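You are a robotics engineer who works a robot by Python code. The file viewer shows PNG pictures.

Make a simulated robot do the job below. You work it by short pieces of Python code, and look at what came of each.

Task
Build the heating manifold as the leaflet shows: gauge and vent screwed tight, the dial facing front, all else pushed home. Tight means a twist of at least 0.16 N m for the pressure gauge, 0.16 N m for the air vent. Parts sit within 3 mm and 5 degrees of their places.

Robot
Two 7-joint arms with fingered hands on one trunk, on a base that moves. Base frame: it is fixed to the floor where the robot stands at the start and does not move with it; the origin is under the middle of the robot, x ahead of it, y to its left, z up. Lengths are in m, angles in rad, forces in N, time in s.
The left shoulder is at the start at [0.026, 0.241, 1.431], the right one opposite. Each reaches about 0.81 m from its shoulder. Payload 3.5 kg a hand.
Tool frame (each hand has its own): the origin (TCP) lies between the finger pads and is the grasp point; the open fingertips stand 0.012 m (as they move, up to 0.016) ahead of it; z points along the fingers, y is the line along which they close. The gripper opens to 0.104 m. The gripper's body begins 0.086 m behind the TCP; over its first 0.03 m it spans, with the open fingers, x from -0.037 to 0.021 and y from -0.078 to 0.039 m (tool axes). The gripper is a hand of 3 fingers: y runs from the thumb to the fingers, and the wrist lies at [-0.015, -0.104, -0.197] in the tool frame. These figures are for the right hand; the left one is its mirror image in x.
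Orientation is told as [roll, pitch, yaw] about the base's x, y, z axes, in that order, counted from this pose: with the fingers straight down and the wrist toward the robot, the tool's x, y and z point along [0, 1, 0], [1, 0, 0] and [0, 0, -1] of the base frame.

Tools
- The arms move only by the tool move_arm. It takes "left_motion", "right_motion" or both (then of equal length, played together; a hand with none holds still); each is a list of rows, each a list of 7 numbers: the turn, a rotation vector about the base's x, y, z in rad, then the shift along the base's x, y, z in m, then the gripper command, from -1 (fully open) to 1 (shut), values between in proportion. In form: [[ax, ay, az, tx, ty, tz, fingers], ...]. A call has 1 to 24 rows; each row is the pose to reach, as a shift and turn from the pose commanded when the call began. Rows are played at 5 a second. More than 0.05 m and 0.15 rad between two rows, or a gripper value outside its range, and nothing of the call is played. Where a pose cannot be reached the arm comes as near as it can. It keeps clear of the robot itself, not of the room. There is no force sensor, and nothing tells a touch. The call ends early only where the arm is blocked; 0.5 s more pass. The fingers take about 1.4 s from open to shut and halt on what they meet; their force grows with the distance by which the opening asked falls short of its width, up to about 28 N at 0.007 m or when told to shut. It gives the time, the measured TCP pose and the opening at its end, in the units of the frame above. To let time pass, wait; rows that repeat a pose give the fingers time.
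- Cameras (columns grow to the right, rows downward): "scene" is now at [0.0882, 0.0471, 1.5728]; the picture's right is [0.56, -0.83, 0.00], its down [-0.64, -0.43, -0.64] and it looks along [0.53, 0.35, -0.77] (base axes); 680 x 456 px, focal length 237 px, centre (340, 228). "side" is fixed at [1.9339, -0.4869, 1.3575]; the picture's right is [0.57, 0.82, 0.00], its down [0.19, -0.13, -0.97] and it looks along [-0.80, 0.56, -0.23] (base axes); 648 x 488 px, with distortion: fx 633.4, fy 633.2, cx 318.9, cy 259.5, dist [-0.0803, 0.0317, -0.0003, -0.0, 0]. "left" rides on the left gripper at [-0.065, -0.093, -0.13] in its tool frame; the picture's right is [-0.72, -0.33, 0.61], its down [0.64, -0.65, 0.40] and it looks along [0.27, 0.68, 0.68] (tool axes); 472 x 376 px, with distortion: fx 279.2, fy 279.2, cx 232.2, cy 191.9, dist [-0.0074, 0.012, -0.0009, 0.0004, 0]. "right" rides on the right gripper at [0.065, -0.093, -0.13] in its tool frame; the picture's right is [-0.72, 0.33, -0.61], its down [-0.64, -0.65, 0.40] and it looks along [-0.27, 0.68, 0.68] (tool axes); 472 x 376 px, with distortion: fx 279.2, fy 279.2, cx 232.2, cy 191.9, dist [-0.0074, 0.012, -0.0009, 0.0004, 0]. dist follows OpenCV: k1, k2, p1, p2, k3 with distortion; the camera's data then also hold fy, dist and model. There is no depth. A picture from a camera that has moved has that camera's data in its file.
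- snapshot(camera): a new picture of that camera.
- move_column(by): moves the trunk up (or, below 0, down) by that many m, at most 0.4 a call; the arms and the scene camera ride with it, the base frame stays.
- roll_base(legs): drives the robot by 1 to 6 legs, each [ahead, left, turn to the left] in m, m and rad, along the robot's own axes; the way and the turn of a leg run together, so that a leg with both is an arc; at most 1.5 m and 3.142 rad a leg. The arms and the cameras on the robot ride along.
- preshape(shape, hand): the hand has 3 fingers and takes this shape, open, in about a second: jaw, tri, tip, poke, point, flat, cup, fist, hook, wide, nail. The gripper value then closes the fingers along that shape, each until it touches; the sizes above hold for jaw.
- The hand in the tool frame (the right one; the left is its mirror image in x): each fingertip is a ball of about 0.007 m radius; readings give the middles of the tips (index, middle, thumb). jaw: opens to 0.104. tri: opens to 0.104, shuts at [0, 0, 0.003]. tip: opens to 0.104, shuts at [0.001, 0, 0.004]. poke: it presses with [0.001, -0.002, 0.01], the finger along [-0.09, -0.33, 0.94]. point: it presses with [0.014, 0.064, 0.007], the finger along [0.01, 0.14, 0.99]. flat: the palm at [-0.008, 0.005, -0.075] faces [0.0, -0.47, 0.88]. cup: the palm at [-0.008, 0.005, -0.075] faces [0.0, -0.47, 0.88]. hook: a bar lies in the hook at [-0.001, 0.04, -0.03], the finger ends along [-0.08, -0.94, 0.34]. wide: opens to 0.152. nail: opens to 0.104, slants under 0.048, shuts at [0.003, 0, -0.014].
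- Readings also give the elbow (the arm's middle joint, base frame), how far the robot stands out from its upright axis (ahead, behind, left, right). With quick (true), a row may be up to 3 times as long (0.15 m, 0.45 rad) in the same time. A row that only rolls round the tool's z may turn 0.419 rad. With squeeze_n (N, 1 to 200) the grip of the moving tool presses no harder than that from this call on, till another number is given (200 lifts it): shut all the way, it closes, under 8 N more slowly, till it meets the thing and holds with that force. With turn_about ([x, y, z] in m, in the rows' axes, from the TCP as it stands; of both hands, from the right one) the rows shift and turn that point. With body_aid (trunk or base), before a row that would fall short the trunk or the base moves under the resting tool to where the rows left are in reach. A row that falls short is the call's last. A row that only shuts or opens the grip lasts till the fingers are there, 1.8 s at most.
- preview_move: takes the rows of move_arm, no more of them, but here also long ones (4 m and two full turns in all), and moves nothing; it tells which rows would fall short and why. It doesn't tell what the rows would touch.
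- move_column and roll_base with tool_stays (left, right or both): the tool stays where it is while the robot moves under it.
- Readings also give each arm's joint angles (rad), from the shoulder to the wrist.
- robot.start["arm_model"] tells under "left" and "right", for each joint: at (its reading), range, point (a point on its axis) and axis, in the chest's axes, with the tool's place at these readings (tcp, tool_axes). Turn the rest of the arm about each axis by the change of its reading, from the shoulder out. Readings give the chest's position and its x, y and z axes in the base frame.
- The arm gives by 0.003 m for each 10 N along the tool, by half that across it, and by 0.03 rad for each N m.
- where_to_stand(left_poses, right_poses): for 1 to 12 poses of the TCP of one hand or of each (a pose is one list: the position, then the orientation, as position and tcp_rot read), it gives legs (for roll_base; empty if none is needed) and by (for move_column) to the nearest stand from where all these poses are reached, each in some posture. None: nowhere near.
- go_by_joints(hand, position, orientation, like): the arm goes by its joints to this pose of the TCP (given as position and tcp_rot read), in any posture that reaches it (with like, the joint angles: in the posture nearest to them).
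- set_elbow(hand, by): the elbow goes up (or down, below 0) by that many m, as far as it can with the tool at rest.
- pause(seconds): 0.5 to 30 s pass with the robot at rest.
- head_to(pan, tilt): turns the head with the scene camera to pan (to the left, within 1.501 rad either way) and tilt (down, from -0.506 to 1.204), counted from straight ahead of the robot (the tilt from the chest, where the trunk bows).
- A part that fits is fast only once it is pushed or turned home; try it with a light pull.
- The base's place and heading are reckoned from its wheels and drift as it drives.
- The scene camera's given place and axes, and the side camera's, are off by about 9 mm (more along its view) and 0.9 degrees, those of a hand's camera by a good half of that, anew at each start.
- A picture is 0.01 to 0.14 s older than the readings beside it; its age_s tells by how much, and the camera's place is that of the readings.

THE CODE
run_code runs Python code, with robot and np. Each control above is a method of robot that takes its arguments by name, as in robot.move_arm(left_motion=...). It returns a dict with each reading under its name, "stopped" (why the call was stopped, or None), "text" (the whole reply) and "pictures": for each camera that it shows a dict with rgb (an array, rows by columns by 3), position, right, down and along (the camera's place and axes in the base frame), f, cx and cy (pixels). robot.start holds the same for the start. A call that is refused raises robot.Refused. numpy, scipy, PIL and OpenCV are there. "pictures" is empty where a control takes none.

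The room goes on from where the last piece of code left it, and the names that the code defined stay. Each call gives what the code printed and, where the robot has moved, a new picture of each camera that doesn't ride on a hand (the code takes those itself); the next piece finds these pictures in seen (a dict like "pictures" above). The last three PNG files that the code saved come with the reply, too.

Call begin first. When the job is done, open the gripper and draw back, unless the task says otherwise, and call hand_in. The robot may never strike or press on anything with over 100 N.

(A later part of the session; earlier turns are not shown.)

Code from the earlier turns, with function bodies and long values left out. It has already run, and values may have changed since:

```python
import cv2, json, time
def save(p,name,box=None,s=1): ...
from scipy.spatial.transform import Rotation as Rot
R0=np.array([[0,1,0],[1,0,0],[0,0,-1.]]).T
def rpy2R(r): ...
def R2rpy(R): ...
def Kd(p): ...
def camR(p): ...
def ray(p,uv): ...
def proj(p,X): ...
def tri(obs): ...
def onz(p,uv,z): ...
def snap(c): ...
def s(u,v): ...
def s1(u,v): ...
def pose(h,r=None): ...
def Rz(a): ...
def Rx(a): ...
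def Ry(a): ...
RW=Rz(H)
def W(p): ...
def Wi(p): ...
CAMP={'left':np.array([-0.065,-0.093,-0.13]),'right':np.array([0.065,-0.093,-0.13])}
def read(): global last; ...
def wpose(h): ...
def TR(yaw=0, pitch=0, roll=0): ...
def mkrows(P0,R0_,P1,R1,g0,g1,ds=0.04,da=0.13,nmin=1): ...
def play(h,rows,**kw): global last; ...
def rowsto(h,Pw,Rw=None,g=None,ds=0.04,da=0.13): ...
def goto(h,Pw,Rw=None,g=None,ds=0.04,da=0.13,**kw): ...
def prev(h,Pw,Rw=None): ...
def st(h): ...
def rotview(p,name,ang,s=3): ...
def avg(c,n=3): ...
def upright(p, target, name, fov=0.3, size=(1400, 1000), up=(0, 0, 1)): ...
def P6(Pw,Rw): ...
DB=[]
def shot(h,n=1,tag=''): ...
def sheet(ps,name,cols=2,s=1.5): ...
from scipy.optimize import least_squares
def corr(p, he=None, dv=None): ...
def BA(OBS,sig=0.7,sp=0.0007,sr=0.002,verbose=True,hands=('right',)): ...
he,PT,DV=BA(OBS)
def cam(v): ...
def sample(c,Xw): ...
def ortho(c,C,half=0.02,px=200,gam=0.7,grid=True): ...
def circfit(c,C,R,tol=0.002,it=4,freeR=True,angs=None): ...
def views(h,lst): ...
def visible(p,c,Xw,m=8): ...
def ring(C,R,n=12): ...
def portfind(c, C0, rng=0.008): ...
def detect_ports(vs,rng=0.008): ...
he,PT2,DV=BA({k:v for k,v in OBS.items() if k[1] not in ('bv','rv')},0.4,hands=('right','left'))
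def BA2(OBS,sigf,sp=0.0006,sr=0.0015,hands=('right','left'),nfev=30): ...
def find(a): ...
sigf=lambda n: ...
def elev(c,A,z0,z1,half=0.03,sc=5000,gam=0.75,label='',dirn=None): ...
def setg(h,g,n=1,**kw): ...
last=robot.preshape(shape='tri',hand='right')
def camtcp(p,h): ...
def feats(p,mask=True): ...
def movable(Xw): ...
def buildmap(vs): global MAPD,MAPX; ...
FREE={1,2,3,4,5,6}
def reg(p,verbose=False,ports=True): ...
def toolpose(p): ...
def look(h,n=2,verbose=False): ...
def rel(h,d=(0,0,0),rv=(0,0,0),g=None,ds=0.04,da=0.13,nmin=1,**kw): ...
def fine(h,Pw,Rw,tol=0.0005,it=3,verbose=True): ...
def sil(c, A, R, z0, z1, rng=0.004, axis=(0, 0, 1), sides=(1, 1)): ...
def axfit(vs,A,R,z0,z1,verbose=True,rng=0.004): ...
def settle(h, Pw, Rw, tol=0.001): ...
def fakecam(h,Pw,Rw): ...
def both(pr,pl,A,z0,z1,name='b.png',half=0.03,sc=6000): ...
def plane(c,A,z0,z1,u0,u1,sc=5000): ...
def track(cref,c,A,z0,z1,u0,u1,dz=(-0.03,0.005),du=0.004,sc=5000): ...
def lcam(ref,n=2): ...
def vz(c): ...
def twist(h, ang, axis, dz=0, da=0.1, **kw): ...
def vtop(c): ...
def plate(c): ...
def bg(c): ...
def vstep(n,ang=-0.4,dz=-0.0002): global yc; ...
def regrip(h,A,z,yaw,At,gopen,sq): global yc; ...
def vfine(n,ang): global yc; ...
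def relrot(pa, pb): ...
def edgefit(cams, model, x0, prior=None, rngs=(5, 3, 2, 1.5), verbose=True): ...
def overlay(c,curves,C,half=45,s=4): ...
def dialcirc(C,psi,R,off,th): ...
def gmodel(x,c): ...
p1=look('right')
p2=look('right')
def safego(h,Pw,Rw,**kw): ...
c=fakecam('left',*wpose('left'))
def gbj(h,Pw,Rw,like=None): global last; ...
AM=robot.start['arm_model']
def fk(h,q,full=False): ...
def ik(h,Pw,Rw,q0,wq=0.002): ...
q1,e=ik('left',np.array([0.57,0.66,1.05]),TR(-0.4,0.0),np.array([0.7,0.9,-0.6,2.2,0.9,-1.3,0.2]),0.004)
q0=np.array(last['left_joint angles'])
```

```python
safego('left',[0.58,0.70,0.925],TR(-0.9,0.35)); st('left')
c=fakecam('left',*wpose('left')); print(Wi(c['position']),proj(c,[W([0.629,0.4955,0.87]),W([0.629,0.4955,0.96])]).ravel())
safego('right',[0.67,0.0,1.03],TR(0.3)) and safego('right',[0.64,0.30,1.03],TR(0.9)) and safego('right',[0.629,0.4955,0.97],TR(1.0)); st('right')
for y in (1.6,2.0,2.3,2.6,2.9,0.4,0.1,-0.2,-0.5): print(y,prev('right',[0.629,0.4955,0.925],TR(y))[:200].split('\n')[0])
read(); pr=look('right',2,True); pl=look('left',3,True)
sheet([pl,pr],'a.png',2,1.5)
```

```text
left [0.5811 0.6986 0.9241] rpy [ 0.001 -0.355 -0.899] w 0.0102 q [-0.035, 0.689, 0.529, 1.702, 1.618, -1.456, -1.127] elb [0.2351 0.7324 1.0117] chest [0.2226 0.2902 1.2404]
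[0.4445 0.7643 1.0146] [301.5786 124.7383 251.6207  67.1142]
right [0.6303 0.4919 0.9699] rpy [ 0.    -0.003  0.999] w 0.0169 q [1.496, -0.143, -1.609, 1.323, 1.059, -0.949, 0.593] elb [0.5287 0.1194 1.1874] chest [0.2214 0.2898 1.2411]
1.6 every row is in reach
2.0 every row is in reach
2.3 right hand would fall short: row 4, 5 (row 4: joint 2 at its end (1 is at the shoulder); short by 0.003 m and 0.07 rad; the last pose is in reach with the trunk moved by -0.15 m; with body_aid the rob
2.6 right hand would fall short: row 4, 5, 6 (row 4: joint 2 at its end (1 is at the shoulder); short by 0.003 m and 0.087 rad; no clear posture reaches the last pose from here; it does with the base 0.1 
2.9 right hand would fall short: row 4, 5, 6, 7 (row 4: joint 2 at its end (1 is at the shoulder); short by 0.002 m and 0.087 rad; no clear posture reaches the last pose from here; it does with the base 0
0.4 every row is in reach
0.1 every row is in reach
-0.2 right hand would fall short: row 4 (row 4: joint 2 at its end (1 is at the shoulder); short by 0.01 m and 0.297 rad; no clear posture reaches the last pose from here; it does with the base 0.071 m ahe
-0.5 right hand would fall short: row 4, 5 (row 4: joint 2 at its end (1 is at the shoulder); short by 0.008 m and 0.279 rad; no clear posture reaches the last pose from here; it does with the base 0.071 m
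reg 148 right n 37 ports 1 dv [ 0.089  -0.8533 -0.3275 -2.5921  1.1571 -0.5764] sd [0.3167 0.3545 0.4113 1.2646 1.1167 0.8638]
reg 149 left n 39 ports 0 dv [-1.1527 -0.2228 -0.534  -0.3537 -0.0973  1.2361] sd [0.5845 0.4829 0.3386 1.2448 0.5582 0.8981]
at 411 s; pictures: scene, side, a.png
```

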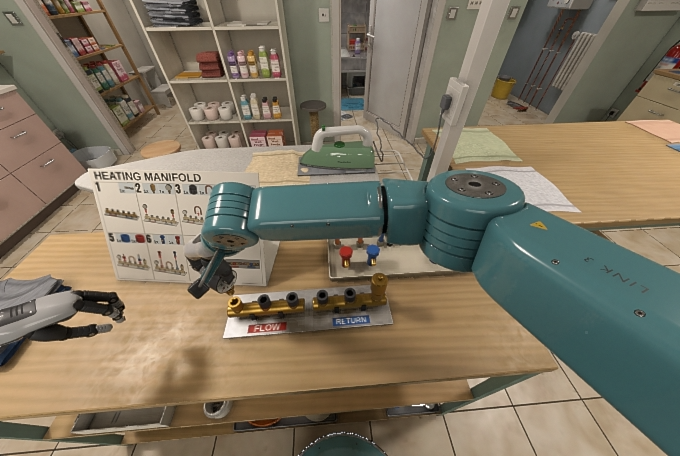

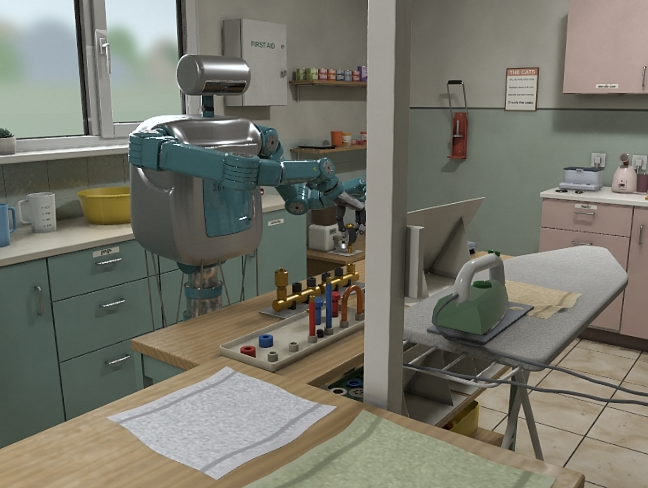

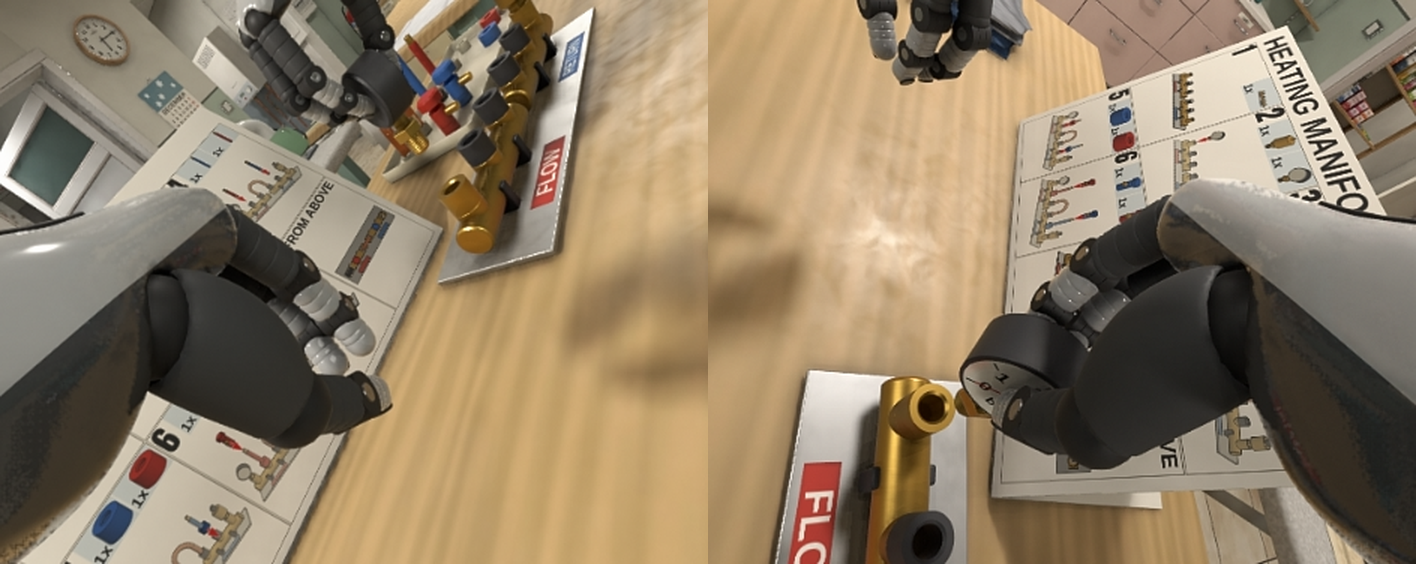

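```python
rel('right',[0,0,0.03])
last=robot.roll_base(legs=[[0,0.2,0]],tool_stays='both'); print(last['stopped'],last['robot x, y, heading'])
robot.pause(seconds=2); read(); st('left'); st('right')
for y in (2.0,2.3,2.6,2.9,3.1,-0.2,-0.5,-0.8,-1.0): print(y,prev('right',[0.629,0.4955,0.925],TR(y))[:160].split('\n')[0])
pr=shot('right',2);pl=shot('left',2)
sheet([elev(corr(p),PT['P1'],0.84,0.9) for p in (pl,pr)],'a.png',2,1.5)
```

```text
None [0.0131, 0.5194, 0.335]
left [0.5815 0.6936 0.9254] rpy [ 0.002 -0.349 -0.9  ] w 0.0102 q [-0.044, 0.454, 0.152, 2.203, 1.157, -1.262, -0.668] elb [0.2311 0.8609 0.9668] chest [0.2224 0.4856 1.2399]
right [0.6334 0.4862 0.9989] rpy [-0.004  0.001  0.996] w 0.017 q [1.524, 0.518, -1.538, 1.934, 1.14, -0.997, 0.501] elb [0.517  0.1204 1.1975] chest [0.2224 0.4856 1.2399]
2.0 every row is in reach
2.3 every row is in reach
2.6 every row is in reach
2.9 every row is in reach
3.1 every row is in reach
-0.2 every row is in reach
-0.5 every row is in reach
-0.8 every row is in reach
-1.0 every row is in reach
at 419 s; pictures: scene, side, a.png
```

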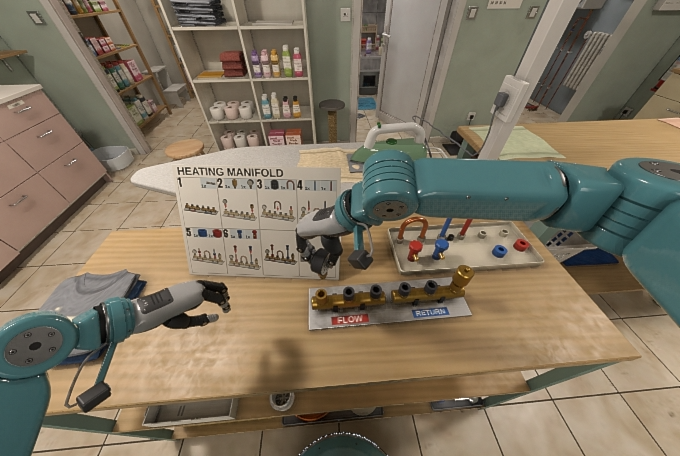

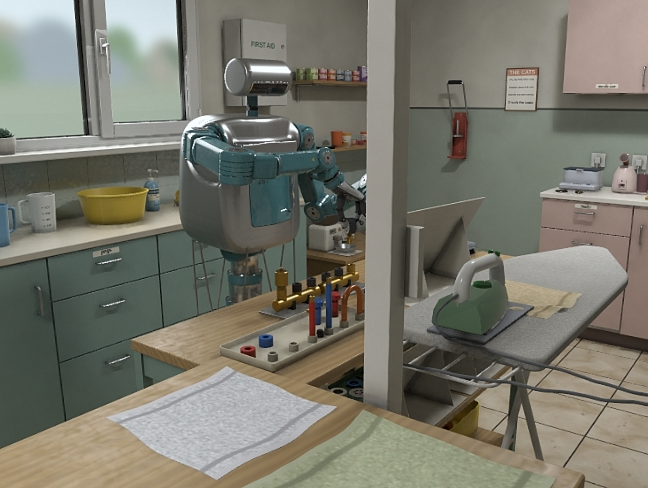

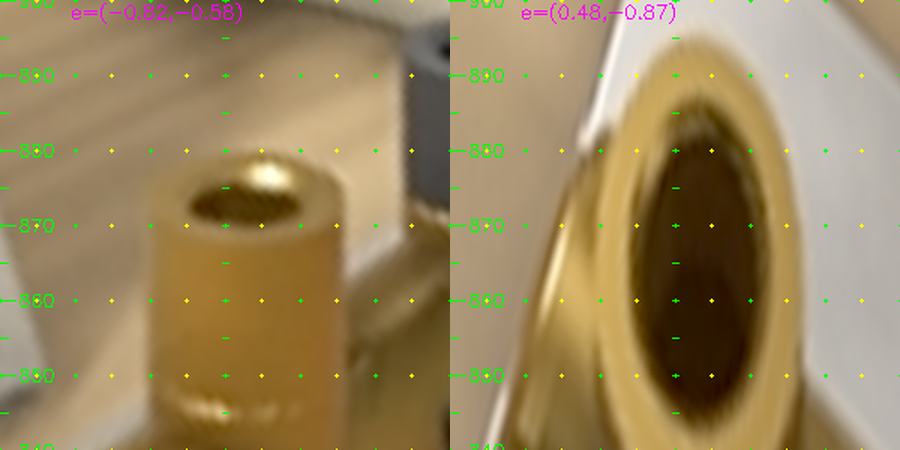

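```python
BOR=np.eye(3);BOT=np.zeros(3)
def pose(h,r=None):
    r=r or last
    return BOR@np.array(r[h+'_position'])+BOT,BOR@rpy2R(r[h+'_tcp_rot'])
def applybo(p,R,T):
    p=dict(p); p['position']=R@np.array(p['position'])+T
    for k in ('right','down','along'): p[k]=R@np.array(p[k])
    return p
def snap(c):
    p=robot.snapshot(camera=c)['pictures'][c]
    return p if c=='side' else applybo(p,BOR,BOT)
def P6(Pw,Rw): return [float(x) for x in list(BOR.T@(W(Pw)-BOT))+list(R2rpy(BOR.T@RW@Rw))]
_play=play
def play(h,rows,**kw):
    return _play(h,[list(BOR.T@np.array(r[:3]))+list(BOR.T@np.array(r[3:6]))+[r[6]] for r in rows],**kw)
def matches(p,c0,win):
    pts,de,sz=feats(p)
    infr=(MAPX-c0['position'])@c0['along']>0.6*np.linalg.norm(MAPX-c0['position'],axis=1)
    X=MAPX[infr];Dm=MAPD[infr];Cm=MAPC[infr];uv=proj(c0,X)
    dp=np.linalg.norm(pts[:,None]-uv[None],axis=-1); dd=np.sqrt(np.maximum(2-2*de@Dm.T,0))+(dp>win)*9
    j=dd.argmin(1);ok=(dd.min(1)<0.40)&(sz<7)
    Xs=list(X[j[ok]]);us=list(pts[ok]);Wt=[];Rc=camR(c0)
    for x,Cv in zip(Xs,Cm[j[ok]]):
        xc=(x-c0['position'])@Rc; J=279/xc[2]*np.array([[1,0,-xc[0]/xc[2]],[0,1,-xc[1]/xc[2]]])@Rc.T
        Wt.append(np.linalg.cholesky(np.linalg.inv(J@Cv@J.T+np.eye(2)*0.45**2)).T)
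    if win<7:
        for i in FREE:
            C0=PT[f'P{i}']
            if not visible(p,c0,ring(C0,0.012),2): continue
            C,R,q=portfind(c0,C0,0.004)
            if q>0.82 and abs(R-0.0135)<0.0005: Xs.append(W(C0));us.append(proj(c0,W(C)));Wt.append(np.eye(2)/0.2)
    return np.array(Xs),np.array(us),np.array(Wt)
def fitbo(ps):
    global BOR,BOT
    cen=W([0.63,0.35,0]); x=np.zeros(3+6*len(ps))
    def tf(x): R=Rz(x[2]); return R,cen-R@cen+[x[0],x[1],0]
    for win in (18,6):
        M=[matches(p,corr(applybo(p,*tf(x))),win) for p in ps]
        def f(x):
            r=[]
            for k,(p,(Xs,us,Wt)) in enumerate(zip(ps,M)):
                dv=x[3+6*k:9+6*k]
                if len(Xs): r.append(np.einsum('kij,kj->ki',Wt,np.atleast_2d(proj(corr(applybo(p,*tf(x)),None,dv),Xs))-us).ravel())
                r.append(dv/np.r_[[0.0006]*3,[0.0013]*3])
            return np.concatenate(r)
        x=least_squares(f,x,loss='soft_l1',x_scale=0.001).x; x=least_squares(f,x,loss='cauchy',f_scale=2,x_scale=0.001).x
        print('bo',Wi([x[0],x[1],0])*1000,x[2]*1000,[len(m[0]) for m in M])
    R,T=tf(x); BOR=R@BOR; BOT=R@BOT+T
    for k,p in enumerate(ps):
        q=applybo(p,R,T); p.update({a:q[a] for a in('position','right','down','along')}); DV[p['id']]=x[3+6*k:9+6*k]
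ps=[pl,pr]
for y in (0.5,0.0):
    goto('right',[0.625,0.47,0.99],TR(y)); read(); ps.append(shot('right',2))
fitbo(ps)
sheet([elev(cam(p),PT['P1'],0.84,0.9) for p in ps],'a.png',4,1.1)
```

```text
bo [0.0128 3.5789 0.    ] -0.5028482071004896 [44, 31, 140, 101]
bo [0.0624 3.5685 0.    ] -0.6197093310304731 [38, 30, 132, 96]
at 423 s; pictures: scene, side, a.png
```

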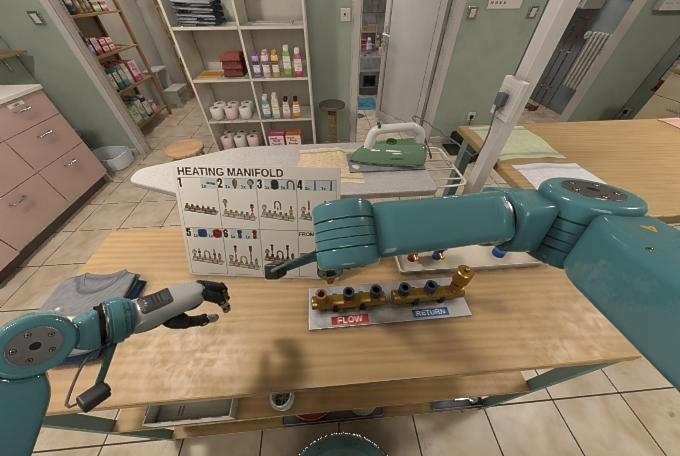

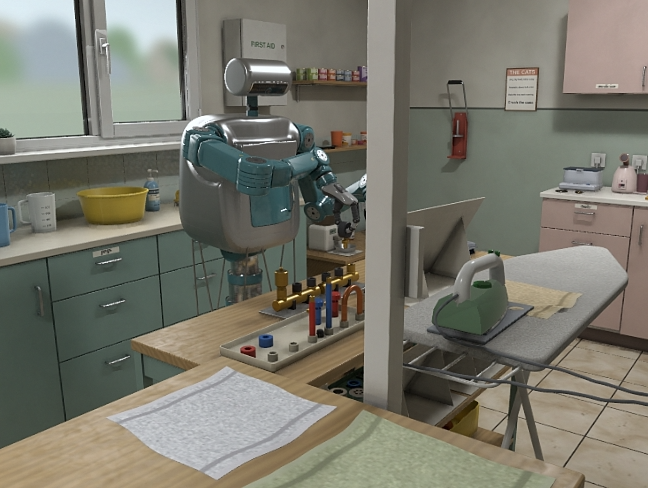

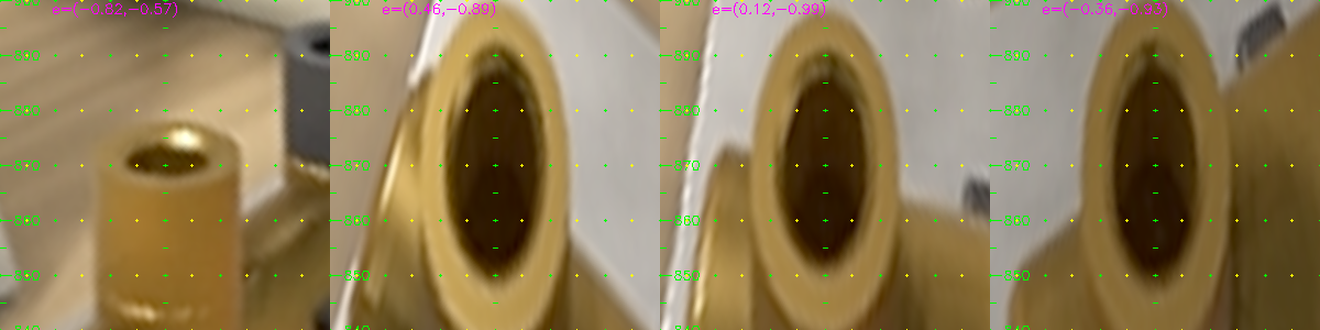

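```python
obs=[]
for y in (1.2,-0.08):
    goto('right',[0.629,0.4955,0.945],TR(y)); read(); pr=look('right',2); pl=look('left',3); obs.append((pr,pl)); print(pr['TP'],R2rpy(pr['TR']))
    print([ (round(s_[1]*1000,2),round(s_[2]*1000,1)) for s_ in (sil(cam(pl),PT['P1'][:2],0.0135,0.855,0.867),sil(cam(pl),PT['P1'][:2],0.0068,0.886,0.895,0.006))])
sheet([elev(cam(o[1]),PT['P1'],0.85,0.98,0.032,label='left') for o in obs]+[elev(cam(o[0]),PT['P1'],0.85,0.98,0.032,label='right') for o in obs],'b.png',4,1.1)
```

```text
[0.6292 0.4949 0.9458] [-0.0042 -0.002   1.1895]
[(np.float64(0.6), np.float64(13.0)), (np.float64(2.5), np.float64(6.8))]
[0.6273 0.4933 0.9424] [ 0.0046  0.0027 -0.0719]
[(np.float64(0.7), np.float64(13.0)), (np.float64(5.3), np.float64(7.1))]
at 429 s; pictures: scene, side, b.png
```

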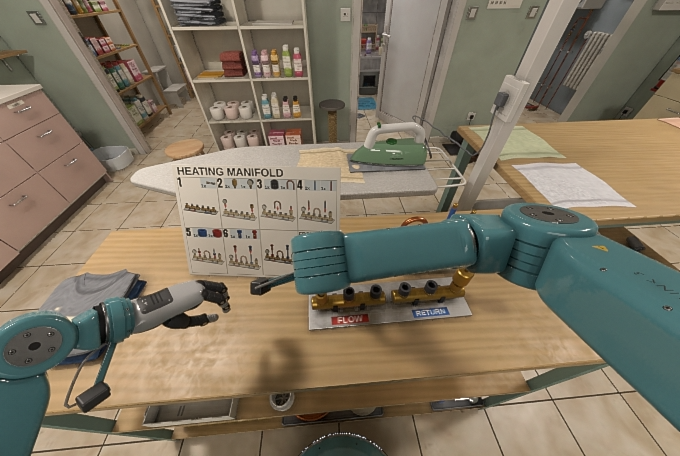

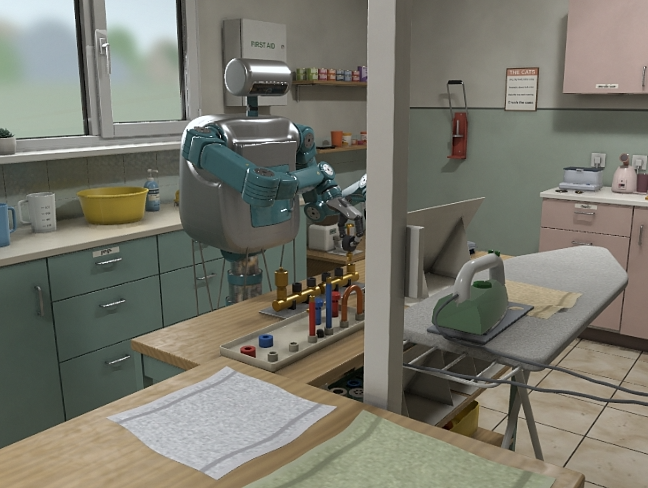

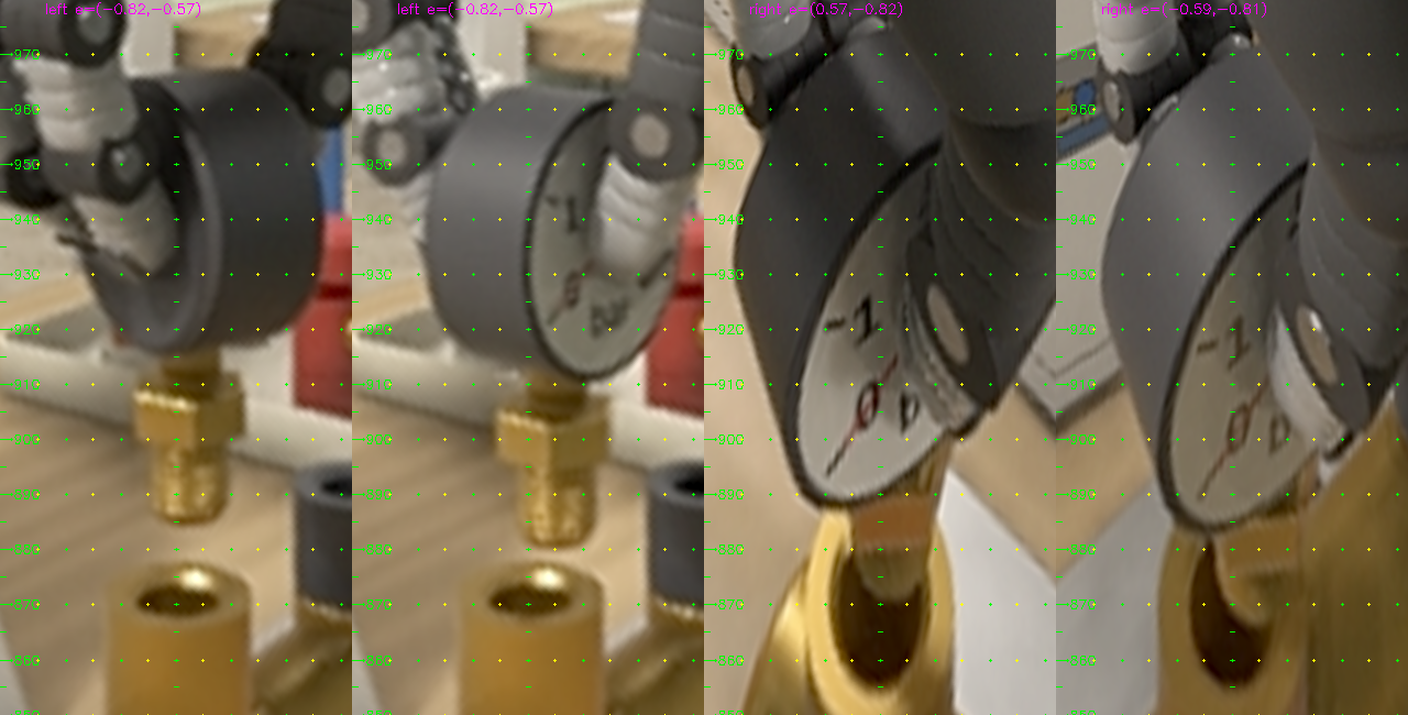

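```python
def intool(c,TP,TRm):
    # camera expressed in a frame that rides with the tool: 'work' axes = tool at yaw 0, origin at the TCP
    Q=R0@TRm.T   # work -> hand frame (n along fingers side, z up)
    q=dict(c); q['position']=W(Q@(Wi(c['position'])-TP))
    for k in ('right','down','along'): q[k]=W(Q@Wi(c[k]))
    return q
def shiftcam(c,A,R,z0,z1):
    e,o,r_,s_,M=sil(c,A[:2],R,z0,z1); q=dict(c); q['position']=c['position']-W(e*o); return q
def cylsil(c,A,ax,R,s0,s1,n=10,sides=(1,-1)):
    A=np.array(A,float);o=Wi(c['position']); d=A+ax*(s0+s1)/2-o; d-=ax*(d@ax); D=np.linalg.norm(d); d/=D; e=np.cross(d,ax)
    sn=R/D;cs=np.sqrt(1-sn*sn)
    return [(A+np.outer(np.linspace(s0,s1,n),ax)+R*(k*e*cs-d*sn),0) for k in sides]
def gmodel2(x,c):
    C=x[:3];Rg=Rot.from_rotvec(x[3:6]).as_matrix(); out=[]
    circ=lambda R,off,th:C+np.c_[np.full(len(th),off),R*np.cos(th),R*np.sin(th)]@Rg.T
    for kind,a in c['parts']:
        if kind=='white': out.append((circ(0.0232,-0.0111,np.linspace(*a,24)),1))
        if kind=='back': out.append((circ(0.025,0.0111,np.linspace(*a,16)),0))
        if kind=='front': out.append((circ(0.025,-0.0105,np.linspace(*a,16)),0))
        if kind=='stem': out+=cylsil(c,C,Rg[:,2],0.0067,*a)
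    return out
cs=[]
for k,(pr,pl) in enumerate(obs):
    cl=intool(shiftcam(cam(pl),PT['P1'],0.0133,0.855,0.867),pr['TP'],pr['TR']); cr=intool(cam(pr),pr['TP'],pr['TR'])
    cl['parts']=[('stem',(-0.053,-0.044))]+([('white',(-2.6,1.3)),('back',(-0.6,1.2))] if k==1 else [('front',(-0.9,1.0))])
    cr['parts']=[('white',(-1.3,1.5)),('back',(0.2,1.3)),('stem',(-0.055,-0.052))]
    cs+=[cl,cr]
xh=edgefit(cs,gmodel2,np.array([-0.0005,0.0,-0.0047,0,0.03,0]),rngs=(4,3,2,1.5))
sheet([overlay(c,gmodel2(xh,c),xh[:3]+[0,0,-0.015],55,3) for c in cs],'a.png',4,1.1)
```

```text
fit [-0.0032  0.0004 -0.0036 -0.0006  0.      0.0287] inl 0.63 sd [0.0001 0.0001 0.0002 0.0046 0.0037 0.0069]
at 429 s; pictures: a.png
```

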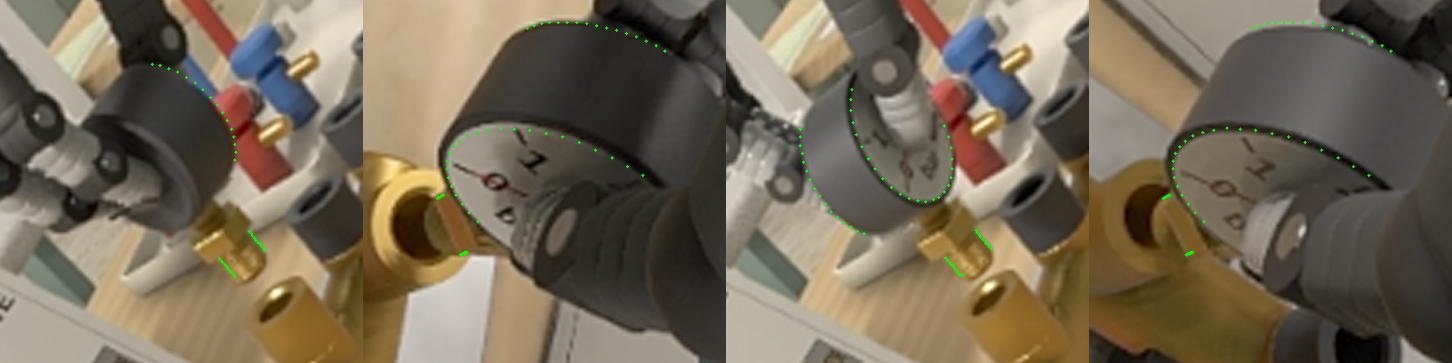

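```python
seq=[p1,p2,DB[148],ps[1],ps[2],ps[3],obs[0][0],obs[1][0]]
print([ (p['id'],np.round(p['tips'][:,1]*1000,1)) for p in seq])
ims=[]
for p in seq:
    im=cv2.resize(p['rgb'][190:300,150:260],None,fx=3.2,fy=3.2,interpolation=cv2.INTER_CUBIC); im=(255*(im/255)**0.7).astype(np.uint8).copy()
    for k in range(0,352,32):
        for j in range(0,352,32): cv2.circle(im,(k,j),1,(0,255,0),-1)
    ims.append(im)
sheet(ims,'a.png',4,1)
```

```text
[(146, array([ 15.2,  15.1, -19.1])), (147, array([ 15.2,  15.1, -19.1])), (148, array([ 14.4,  13.4, -18.6])), (150, array([ 14.4,  14.4, -19.2])), (152, array([ 14.4,  14.4, -19.2])), (153, array([ 14.4,  14.4, -19. ])), (154, array([ 14.4,  14.4, -19. ])), (156, array([ 14.4,  14.4, -20.1]))]
at 429 s; pictures: a.png
```

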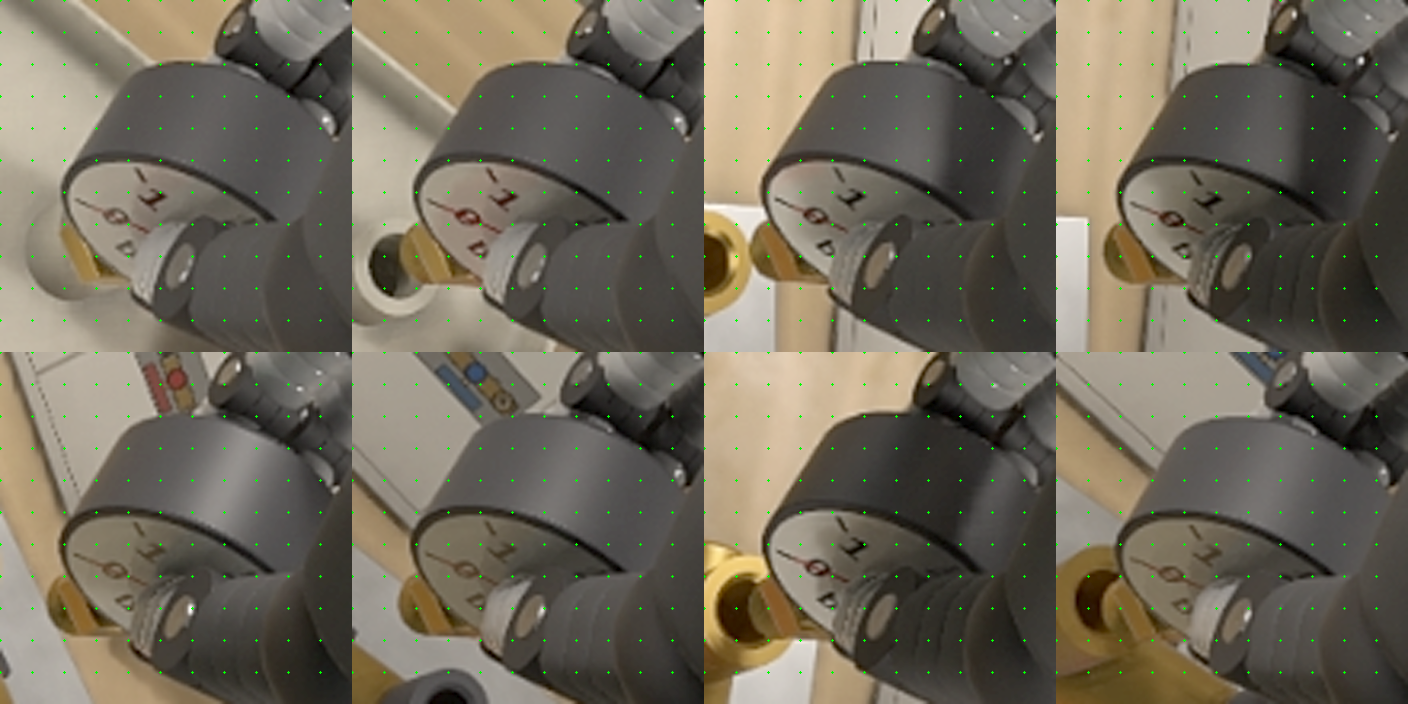

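```python
def gfit(pr,pl,x0,stem=(-0.053,-0.044),show='a.png'):
    cl=intool(shiftcam(cam(pl),PT['P1'],0.0133,0.855,0.867),pr['TP'],pr['TR']); cr=intool(cam(pr),pr['TP'],pr['TR'])
    cl['parts']=[('stem',stem),('white',(-2.6,1.2)),('back',(-0.6,1.2))]
    cr['parts']=[('white',(-1.3,1.5)),('back',(0.3,1.3))]
    x=edgefit([cl,cr],gmodel2,x0,rngs=(3,2,1.5,1.5))
    if show: sheet([overlay(c,gmodel2(x,c),x[:3]+[0,0,-0.015],55,5) for c in (cl,cr)],show,2,1.1)
    return x
xh=gfit(*obs[1],np.array([-0.002,0,-0.0045,0,0.03,0.0]))
Rg=Rot.from_rotvec(xh[3:6]).as_matrix(); print('stem tip in hand',xh[:3]+Rg@[0,0,-0.0567])
```

```text
fit [-0.0034  0.     -0.0039  0.0076 -0.0038  0.0287] inl 0.82 sd [0.0002 0.0002 0.0003 0.0122 0.0056 0.0086]
stem tip in hand [-0.0031  0.0005 -0.0606]
at 429 s; pictures: a.png
```

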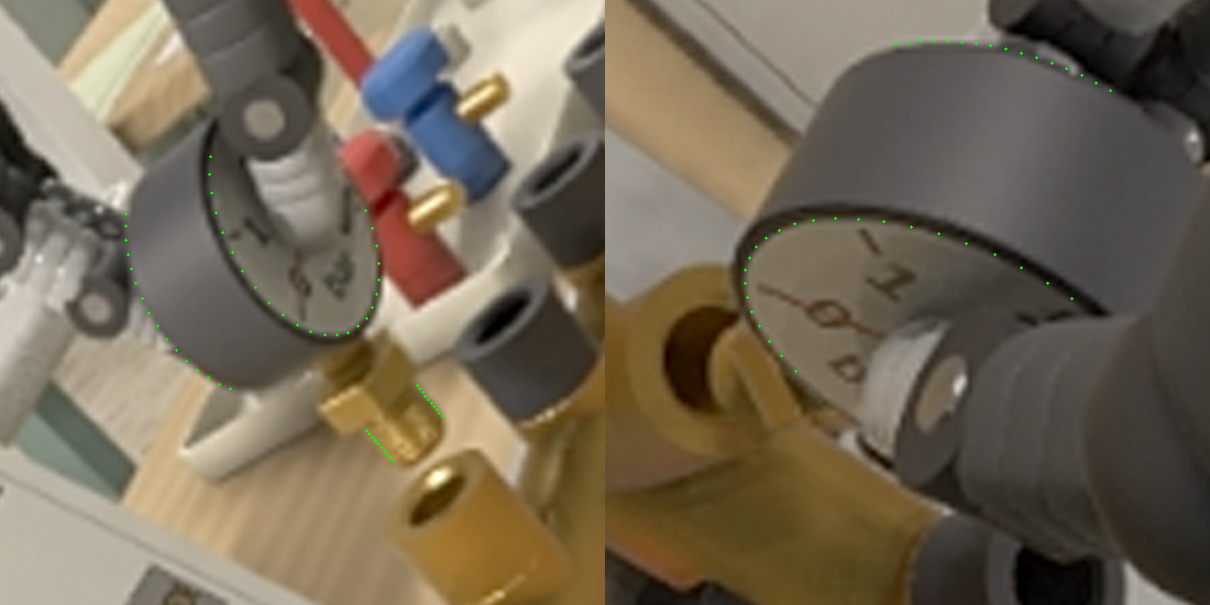

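```python
At=np.array([0.0003,-0.0032,0]); yaw=-0.11
Pt=np.r_[PT['P1'][:2],0.937]-TR(yaw)@At
goto('right',Pt,TR(yaw),ds=0.005,da=0.03); pr=settle('right',Pt,TR(yaw),0.0006); pl=look('left',3)
both(pr,pl,PT['P1'],0.85,0.97,half=0.035)
print([ (round(s_[1]*1000,2),round(s_[2]*1000,1)) for s_ in (sil(cam(pl),PT['P1'][:2],0.0135,0.855,0.867),sil(cam(pl),PT['P1'][:2],0.0068,0.880,0.887,0.004))])
xh=gfit(pr,pl,xh,show=None); Rg=Rot.from_rotvec(xh[3:6]).as_matrix(); tip=xh[:3]+Rg@[0,0,-0.0567]; print('stem tip in hand',tip,'world err',pr['TP']+pr['TR']@R0.T@tip-PT['P1'])
```

```text
err mm [-0.3089  0.8261  0.2855] mrad [ 4.672  -3.6909  2.1866]
  now [ 0.2995  0.0779 -0.3301] [-3.5632  5.1517  2.1232]
[(np.float64(0.8), np.float64(13.0)), (np.float64(0.5), np.float64(6.6))]
fit [-0.0032  0.0006 -0.004  -0.0014 -0.0059  0.0104] inl 0.86 sd [0.0002 0.0001 0.0002 0.0097 0.0051 0.0079]
stem tip in hand [-0.0029  0.0005 -0.0607] world err [0.0003 0.0003 0.005 ]
at 431 s; pictures: scene, side, b.png
```

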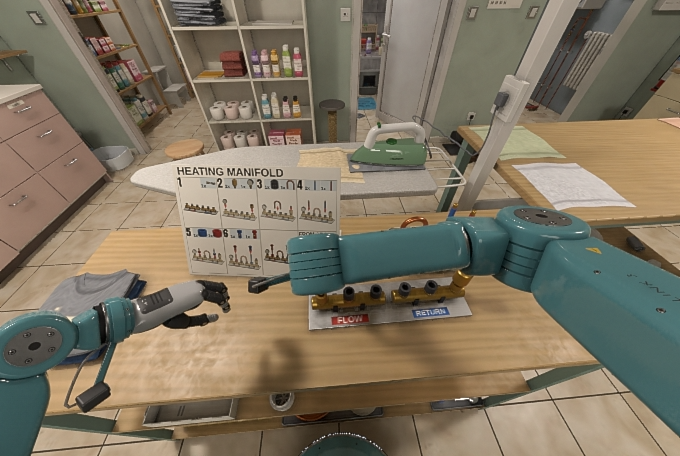

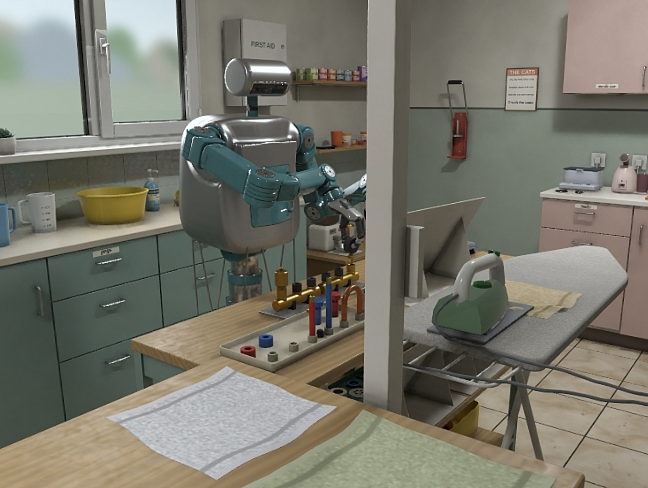

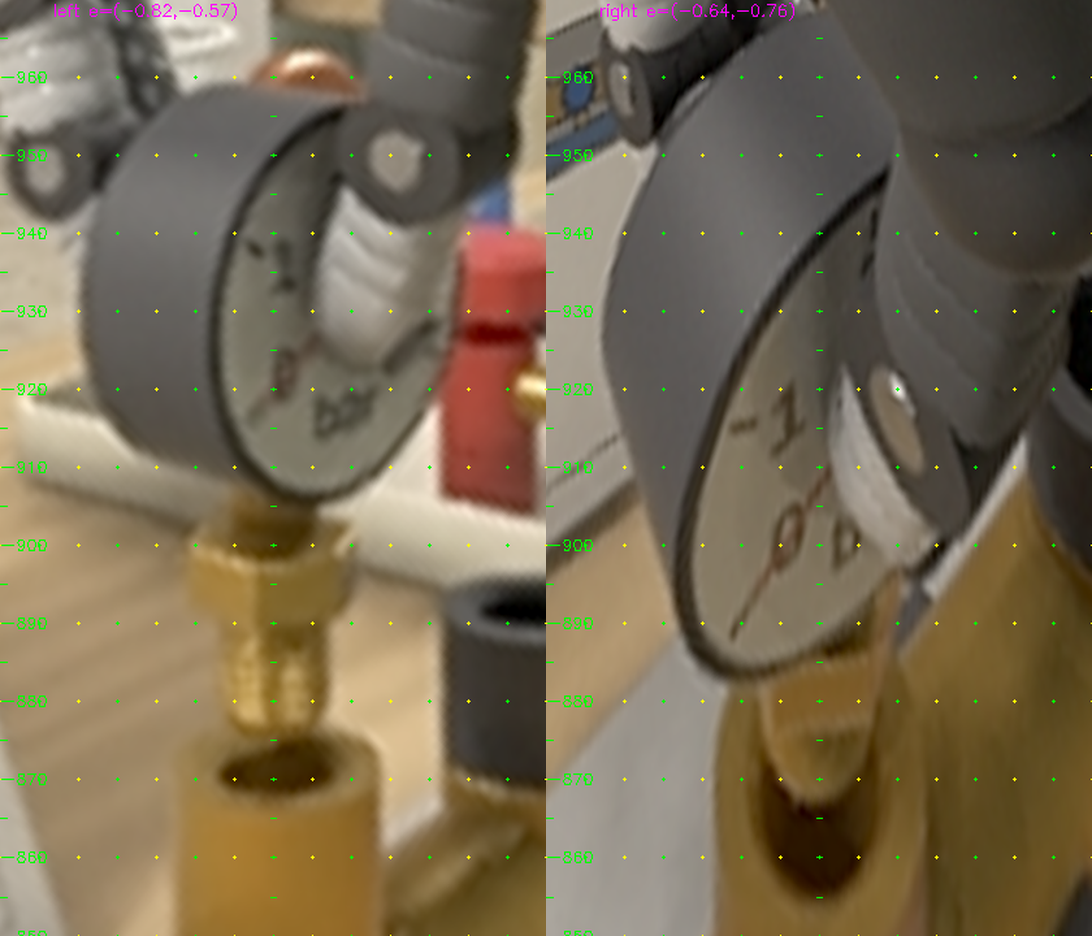

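```python
REF=pl; cref=cam(pl); A1=PT['P1']
def gz(c): return track(cref,c,A1,0.891,0.925,-0.009,0.009)
zc=0;log=[]
for k in range(11):
    rel('right',[0,0,-0.002]); zc-=2; read(); c=lcam(REF); pr=look('right',1); g_=gz(c)
    print(zc,'hand',pr['TP'],R2rpy(pr['TR']),'gauge',g_,'port',track(cref,c,A1,0.84,0.868,-0.02,0.02,(-0.003,0.003)))
    log.append(elev(c,A1,0.85,0.96,0.028))
    if g_[1]-zc>2.2: break
sheet(log[-5:],'a.png',5,1.0)
```

```text
-2 hand [0.6318 0.495  0.935 ] [ 0.0037 -0.0054 -0.1124] gauge [ 0.   -2.4   0.98] port [0. 0. 1.]
-4 hand [0.631  0.4951 0.9324] [ 0.0035 -0.0055 -0.1131] gauge [ 0.8  -5.4   0.95] port [0. 0. 1.]
-6 hand [0.6318 0.4949 0.9313] [ 0.0037 -0.0047 -0.1124] gauge [-0.2  -6.4   0.96] port [0. 0. 1.]
-8 hand [0.6326 0.4946 0.9288] [ 0.0034 -0.0042 -0.1116] gauge [ 0.4  -8.8   0.97] port [0. 0. 1.]
-10 hand [0.632  0.4952 0.927 ] [ 0.0041 -0.0051 -0.1115] gauge [  0.2  -10.8    0.97] port [0. 0. 1.]
-12 hand [0.6319 0.495  0.9248] [ 0.0038 -0.0045 -0.1113] gauge [  0.2  -13.2    0.97] port [0. 0. 1.]
-14 hand [0.6318 0.4961 0.9237] [ 0.0034 -0.0029 -0.1125] gauge [  0.   -14.8    0.97] port [0.   0.   0.99]
-16 hand [0.6319 0.4954 0.9219] [ 0.0027 -0.0038 -0.1133] gauge [  0.6  -16.4    0.96] port [0.   0.   0.99]
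-18 hand [0.6318 0.4955 0.9216] [ 0.0031 -0.0056 -0.114 ] gauge [  0.4  -16.6    0.97] port [-0.2   0.    0.99]
-20 hand [0.6319 0.4953 0.9212] [ 0.0047 -0.0061 -0.1127] gauge [  0.2  -16.6    0.97] port [-0.4  -0.2   0.99]
at 441 s; pictures: scene, side, a.png
```

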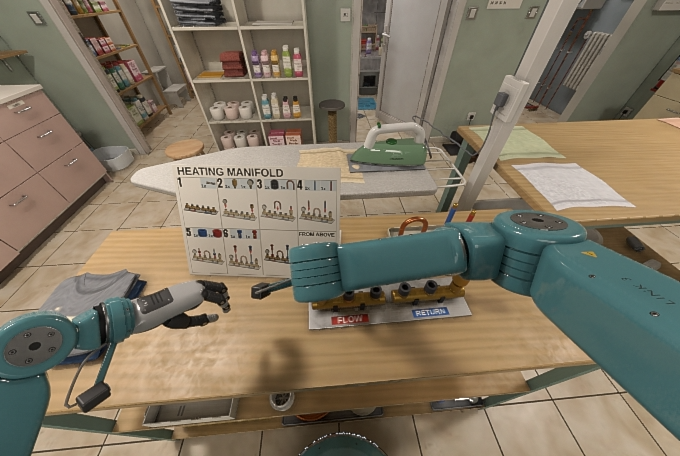

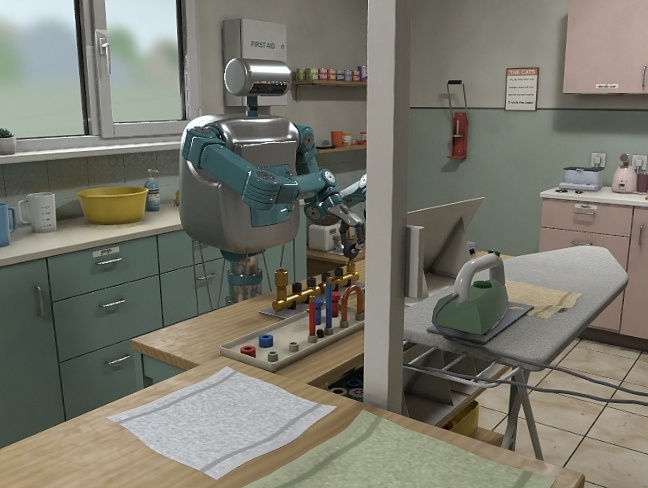

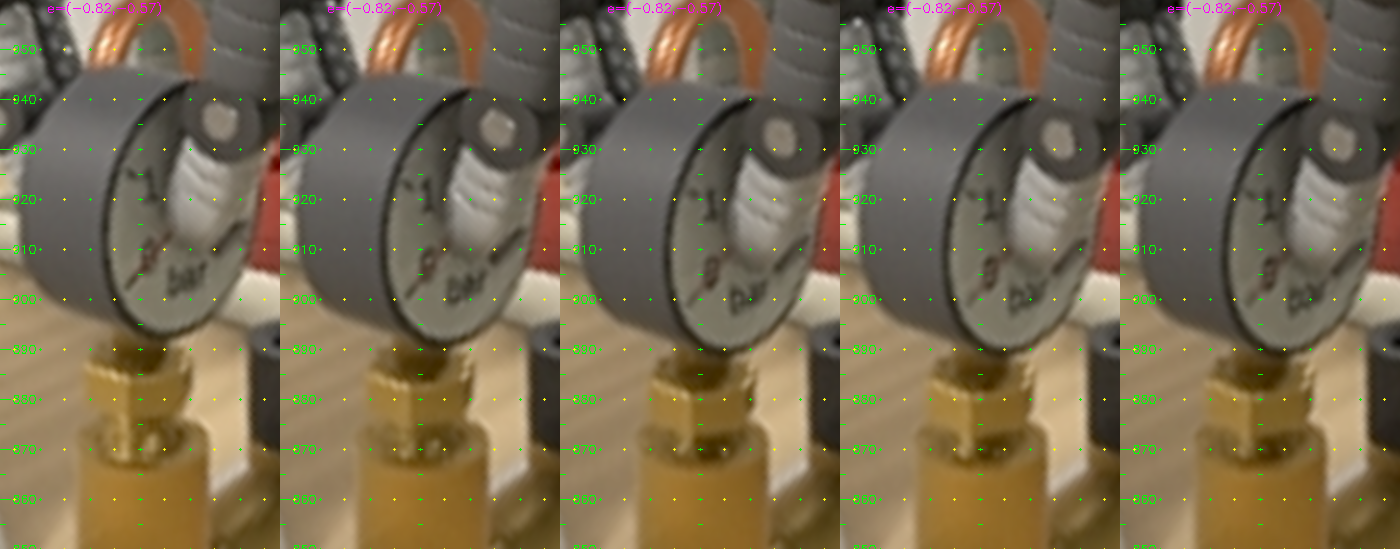

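```python
rel('right',[0,0,0.0015]); yc=-0.11; gtot=0
def ghex(c): return track(cref,c,A1,0.895,0.907,-0.006,0.006,(-0.026,-0.012),0.002)
def gstep(n,ang,dz,da=0.1):
    global yc,gtot
    log=[]
    for k in range(n):
        ok=twist('right',ang,At,dz,da); yc+=ang; gtot+=ang; read(); c=lcam(REF,2); pr=look('right',1)
        print(round(yc,2),'tot',round(gtot,2),'lag',round(R2rpy(pr['TR'])[2]-yc,4),'hand',pr['TP'],'w',last['right_grip_width'],'port',track(cref,c,A1,0.84,0.868,-0.02,0.02,(-0.003,0.003))[:2])
        log.append(elev(c,A1,0.86,0.95,0.028,label=f'{yc:.2f}'))
        if not ok: break
    return log
log=gstep(2,-0.35,-0.0001)
rel('right',[0,0,0.0045]); read(); c=lcam(REF,2); pr=look('right',1); print('pull',pr['TP']); log.append(elev(c,A1,0.86,0.95,0.028,label='pull'))
rel('right',[0,0,-0.002])
sheet(log,'a.png',5,1.4)
```

```text
-0.46 tot -0.35 lag -0.0032 hand [0.6316 0.4949 0.921 ] w 0.017 port [-0.6 -0.4]
-0.81 tot -0.7 lag 0.0034 hand [0.6305 0.4933 0.9213] w 0.017 port [-0.4 -0.4]
pull [0.631  0.493  0.9215]
at 447 s; pictures: scene, side, a.png
```

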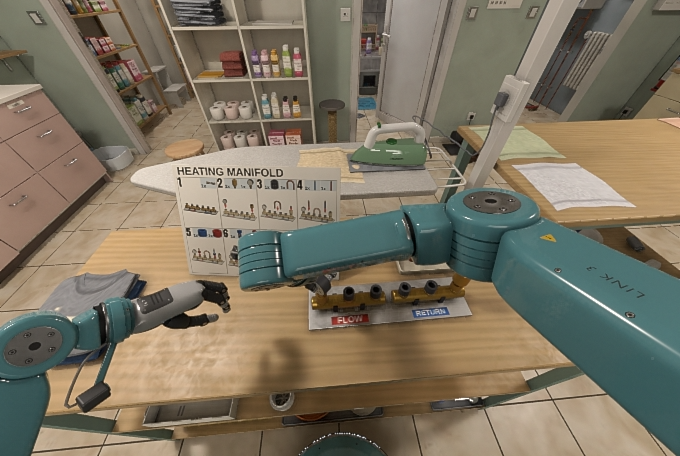

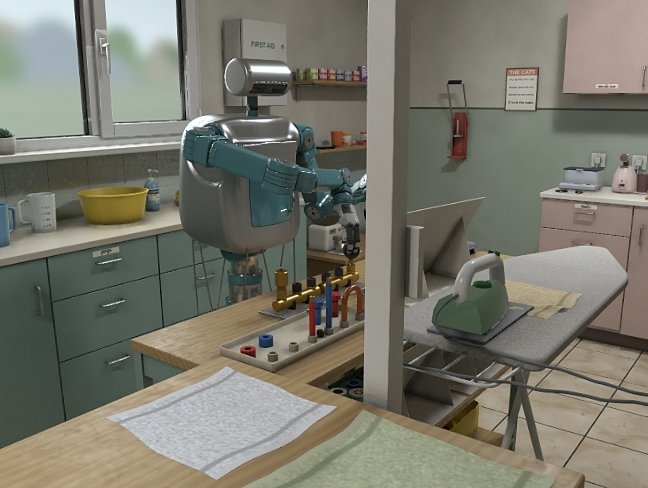

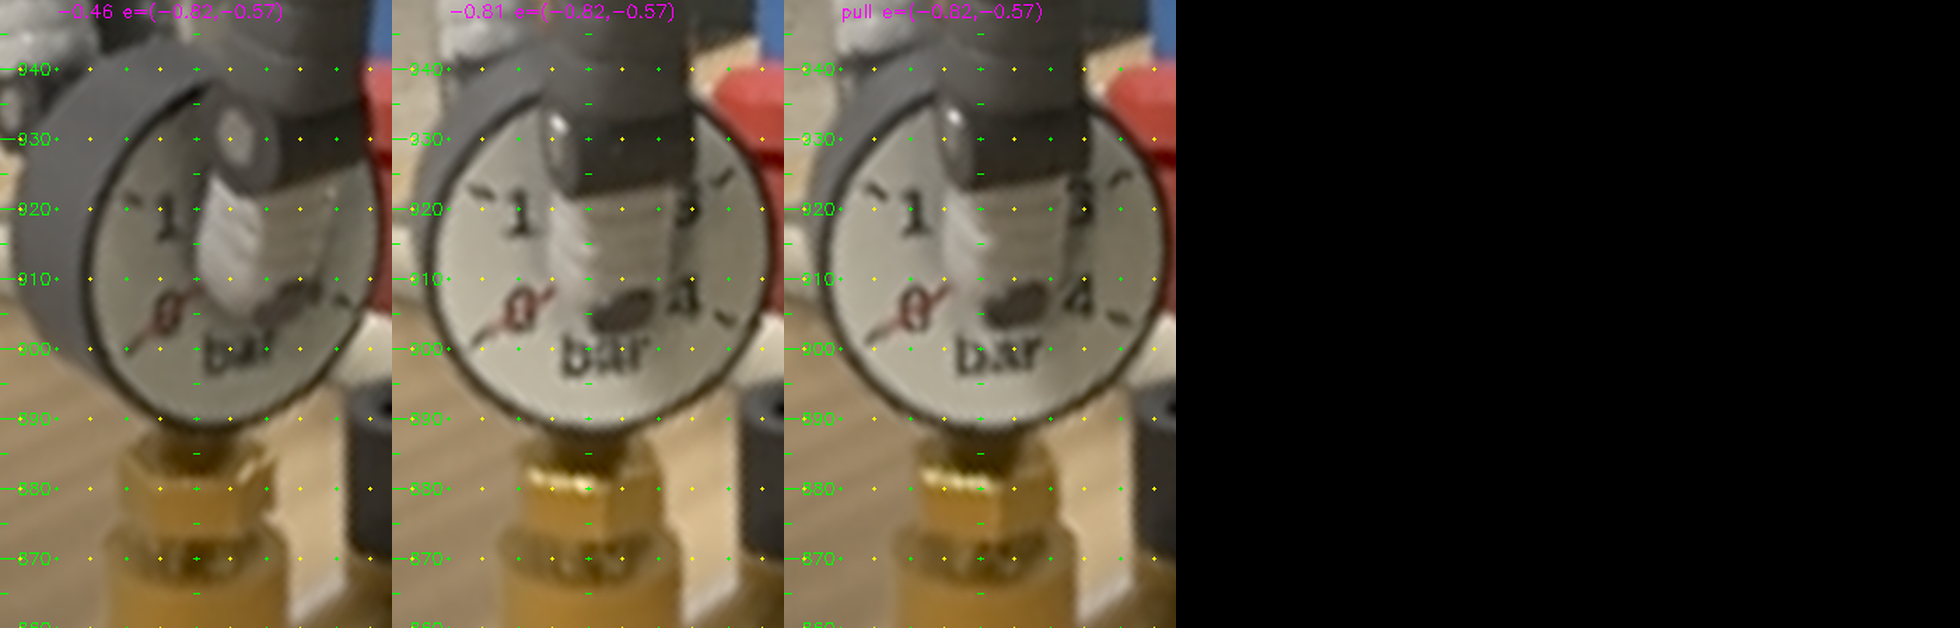

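```python
def gregrip(yaw,z,sq=15):
    global yc
    setg('right',-0.55); rel('right',[0,0,0.04],ds=0.02); read()
    P,R=wpose('right'); y0=R2rpy(R)[2]
    Pt=np.r_[A1[:2],z]-TR(yaw)@At
    n=int(np.ceil(abs(yaw-y0)/0.14)); d=W(Pt+[0,0,0.04]-P)
    if not play('right',[[0,0,(yaw-y0)*k/n]+list(d*k/n)+[-0.55] for k in range(1,n+1)]): return False
    read(); P,R=wpose('right')
    if np.linalg.norm(P-Pt-[0,0,0.04])>0.006: print('off',P); return False
    goto('right',Pt,TR(yaw),ds=0.02)
    settle('right',Pt,TR(yaw),0.0007); yc=yaw
    setg('right',1,squeeze_n=sq); read(); print('w',last['right_grip_width'],last['right_fingertips'],last['right_joint angles']); return True
At=np.array([0,-0.0008,0])
print(prev('right',[0.629,0.4955,0.96],TR(2.3))[:100])
if gregrip(-0.79+np.pi,0.9205):
    c=lcam(REF,2); l0=[elev(c,A1,0.86,0.95,0.028)]
    log=gstep(4,-np.pi/4,-0.00025,0.12)
    sheet(l0+log,'a.png',5,1.0)
```

```text
every row is in reach
right fingertips at the last pose, as now bent (base frame): [[0.413, 0.673, 0
err mm [1.9566 1.478  2.1932] mrad [ 6.5821  6.269  -2.2143]
  now [-0.2377 -0.0721  1.5051] [ 5.078  -4.7845  6.3192]
w 0.0173 [[0.0087, 0.0152, 0.0047], [-0.0097, 0.0159, 0.0037], [-0.0003, -0.0193, 0.0023]] [1.517, 0.166, -1.738, 1.129, 2.182, -1.262, -1.553]
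1.57 tot -1.49 lag 0.0002 hand [0.6291 0.4973 0.9188] w 0.0165 port [0. 0.]
0.78 tot -2.27 lag -0.0035 hand [0.6311 0.4964 0.9194] w 0.0165 port [0. 0.]
-0.0 tot -3.06 lag 0.0021 hand [0.6314 0.4951 0.9193] w 0.0165 port [0. 0.]
-0.79 tot -3.84 lag -0.0049 hand [0.6307 0.4941 0.9194] w 0.0165 port [-0.2 -0.4]
at 471 s; pictures: scene, side, a.png
```

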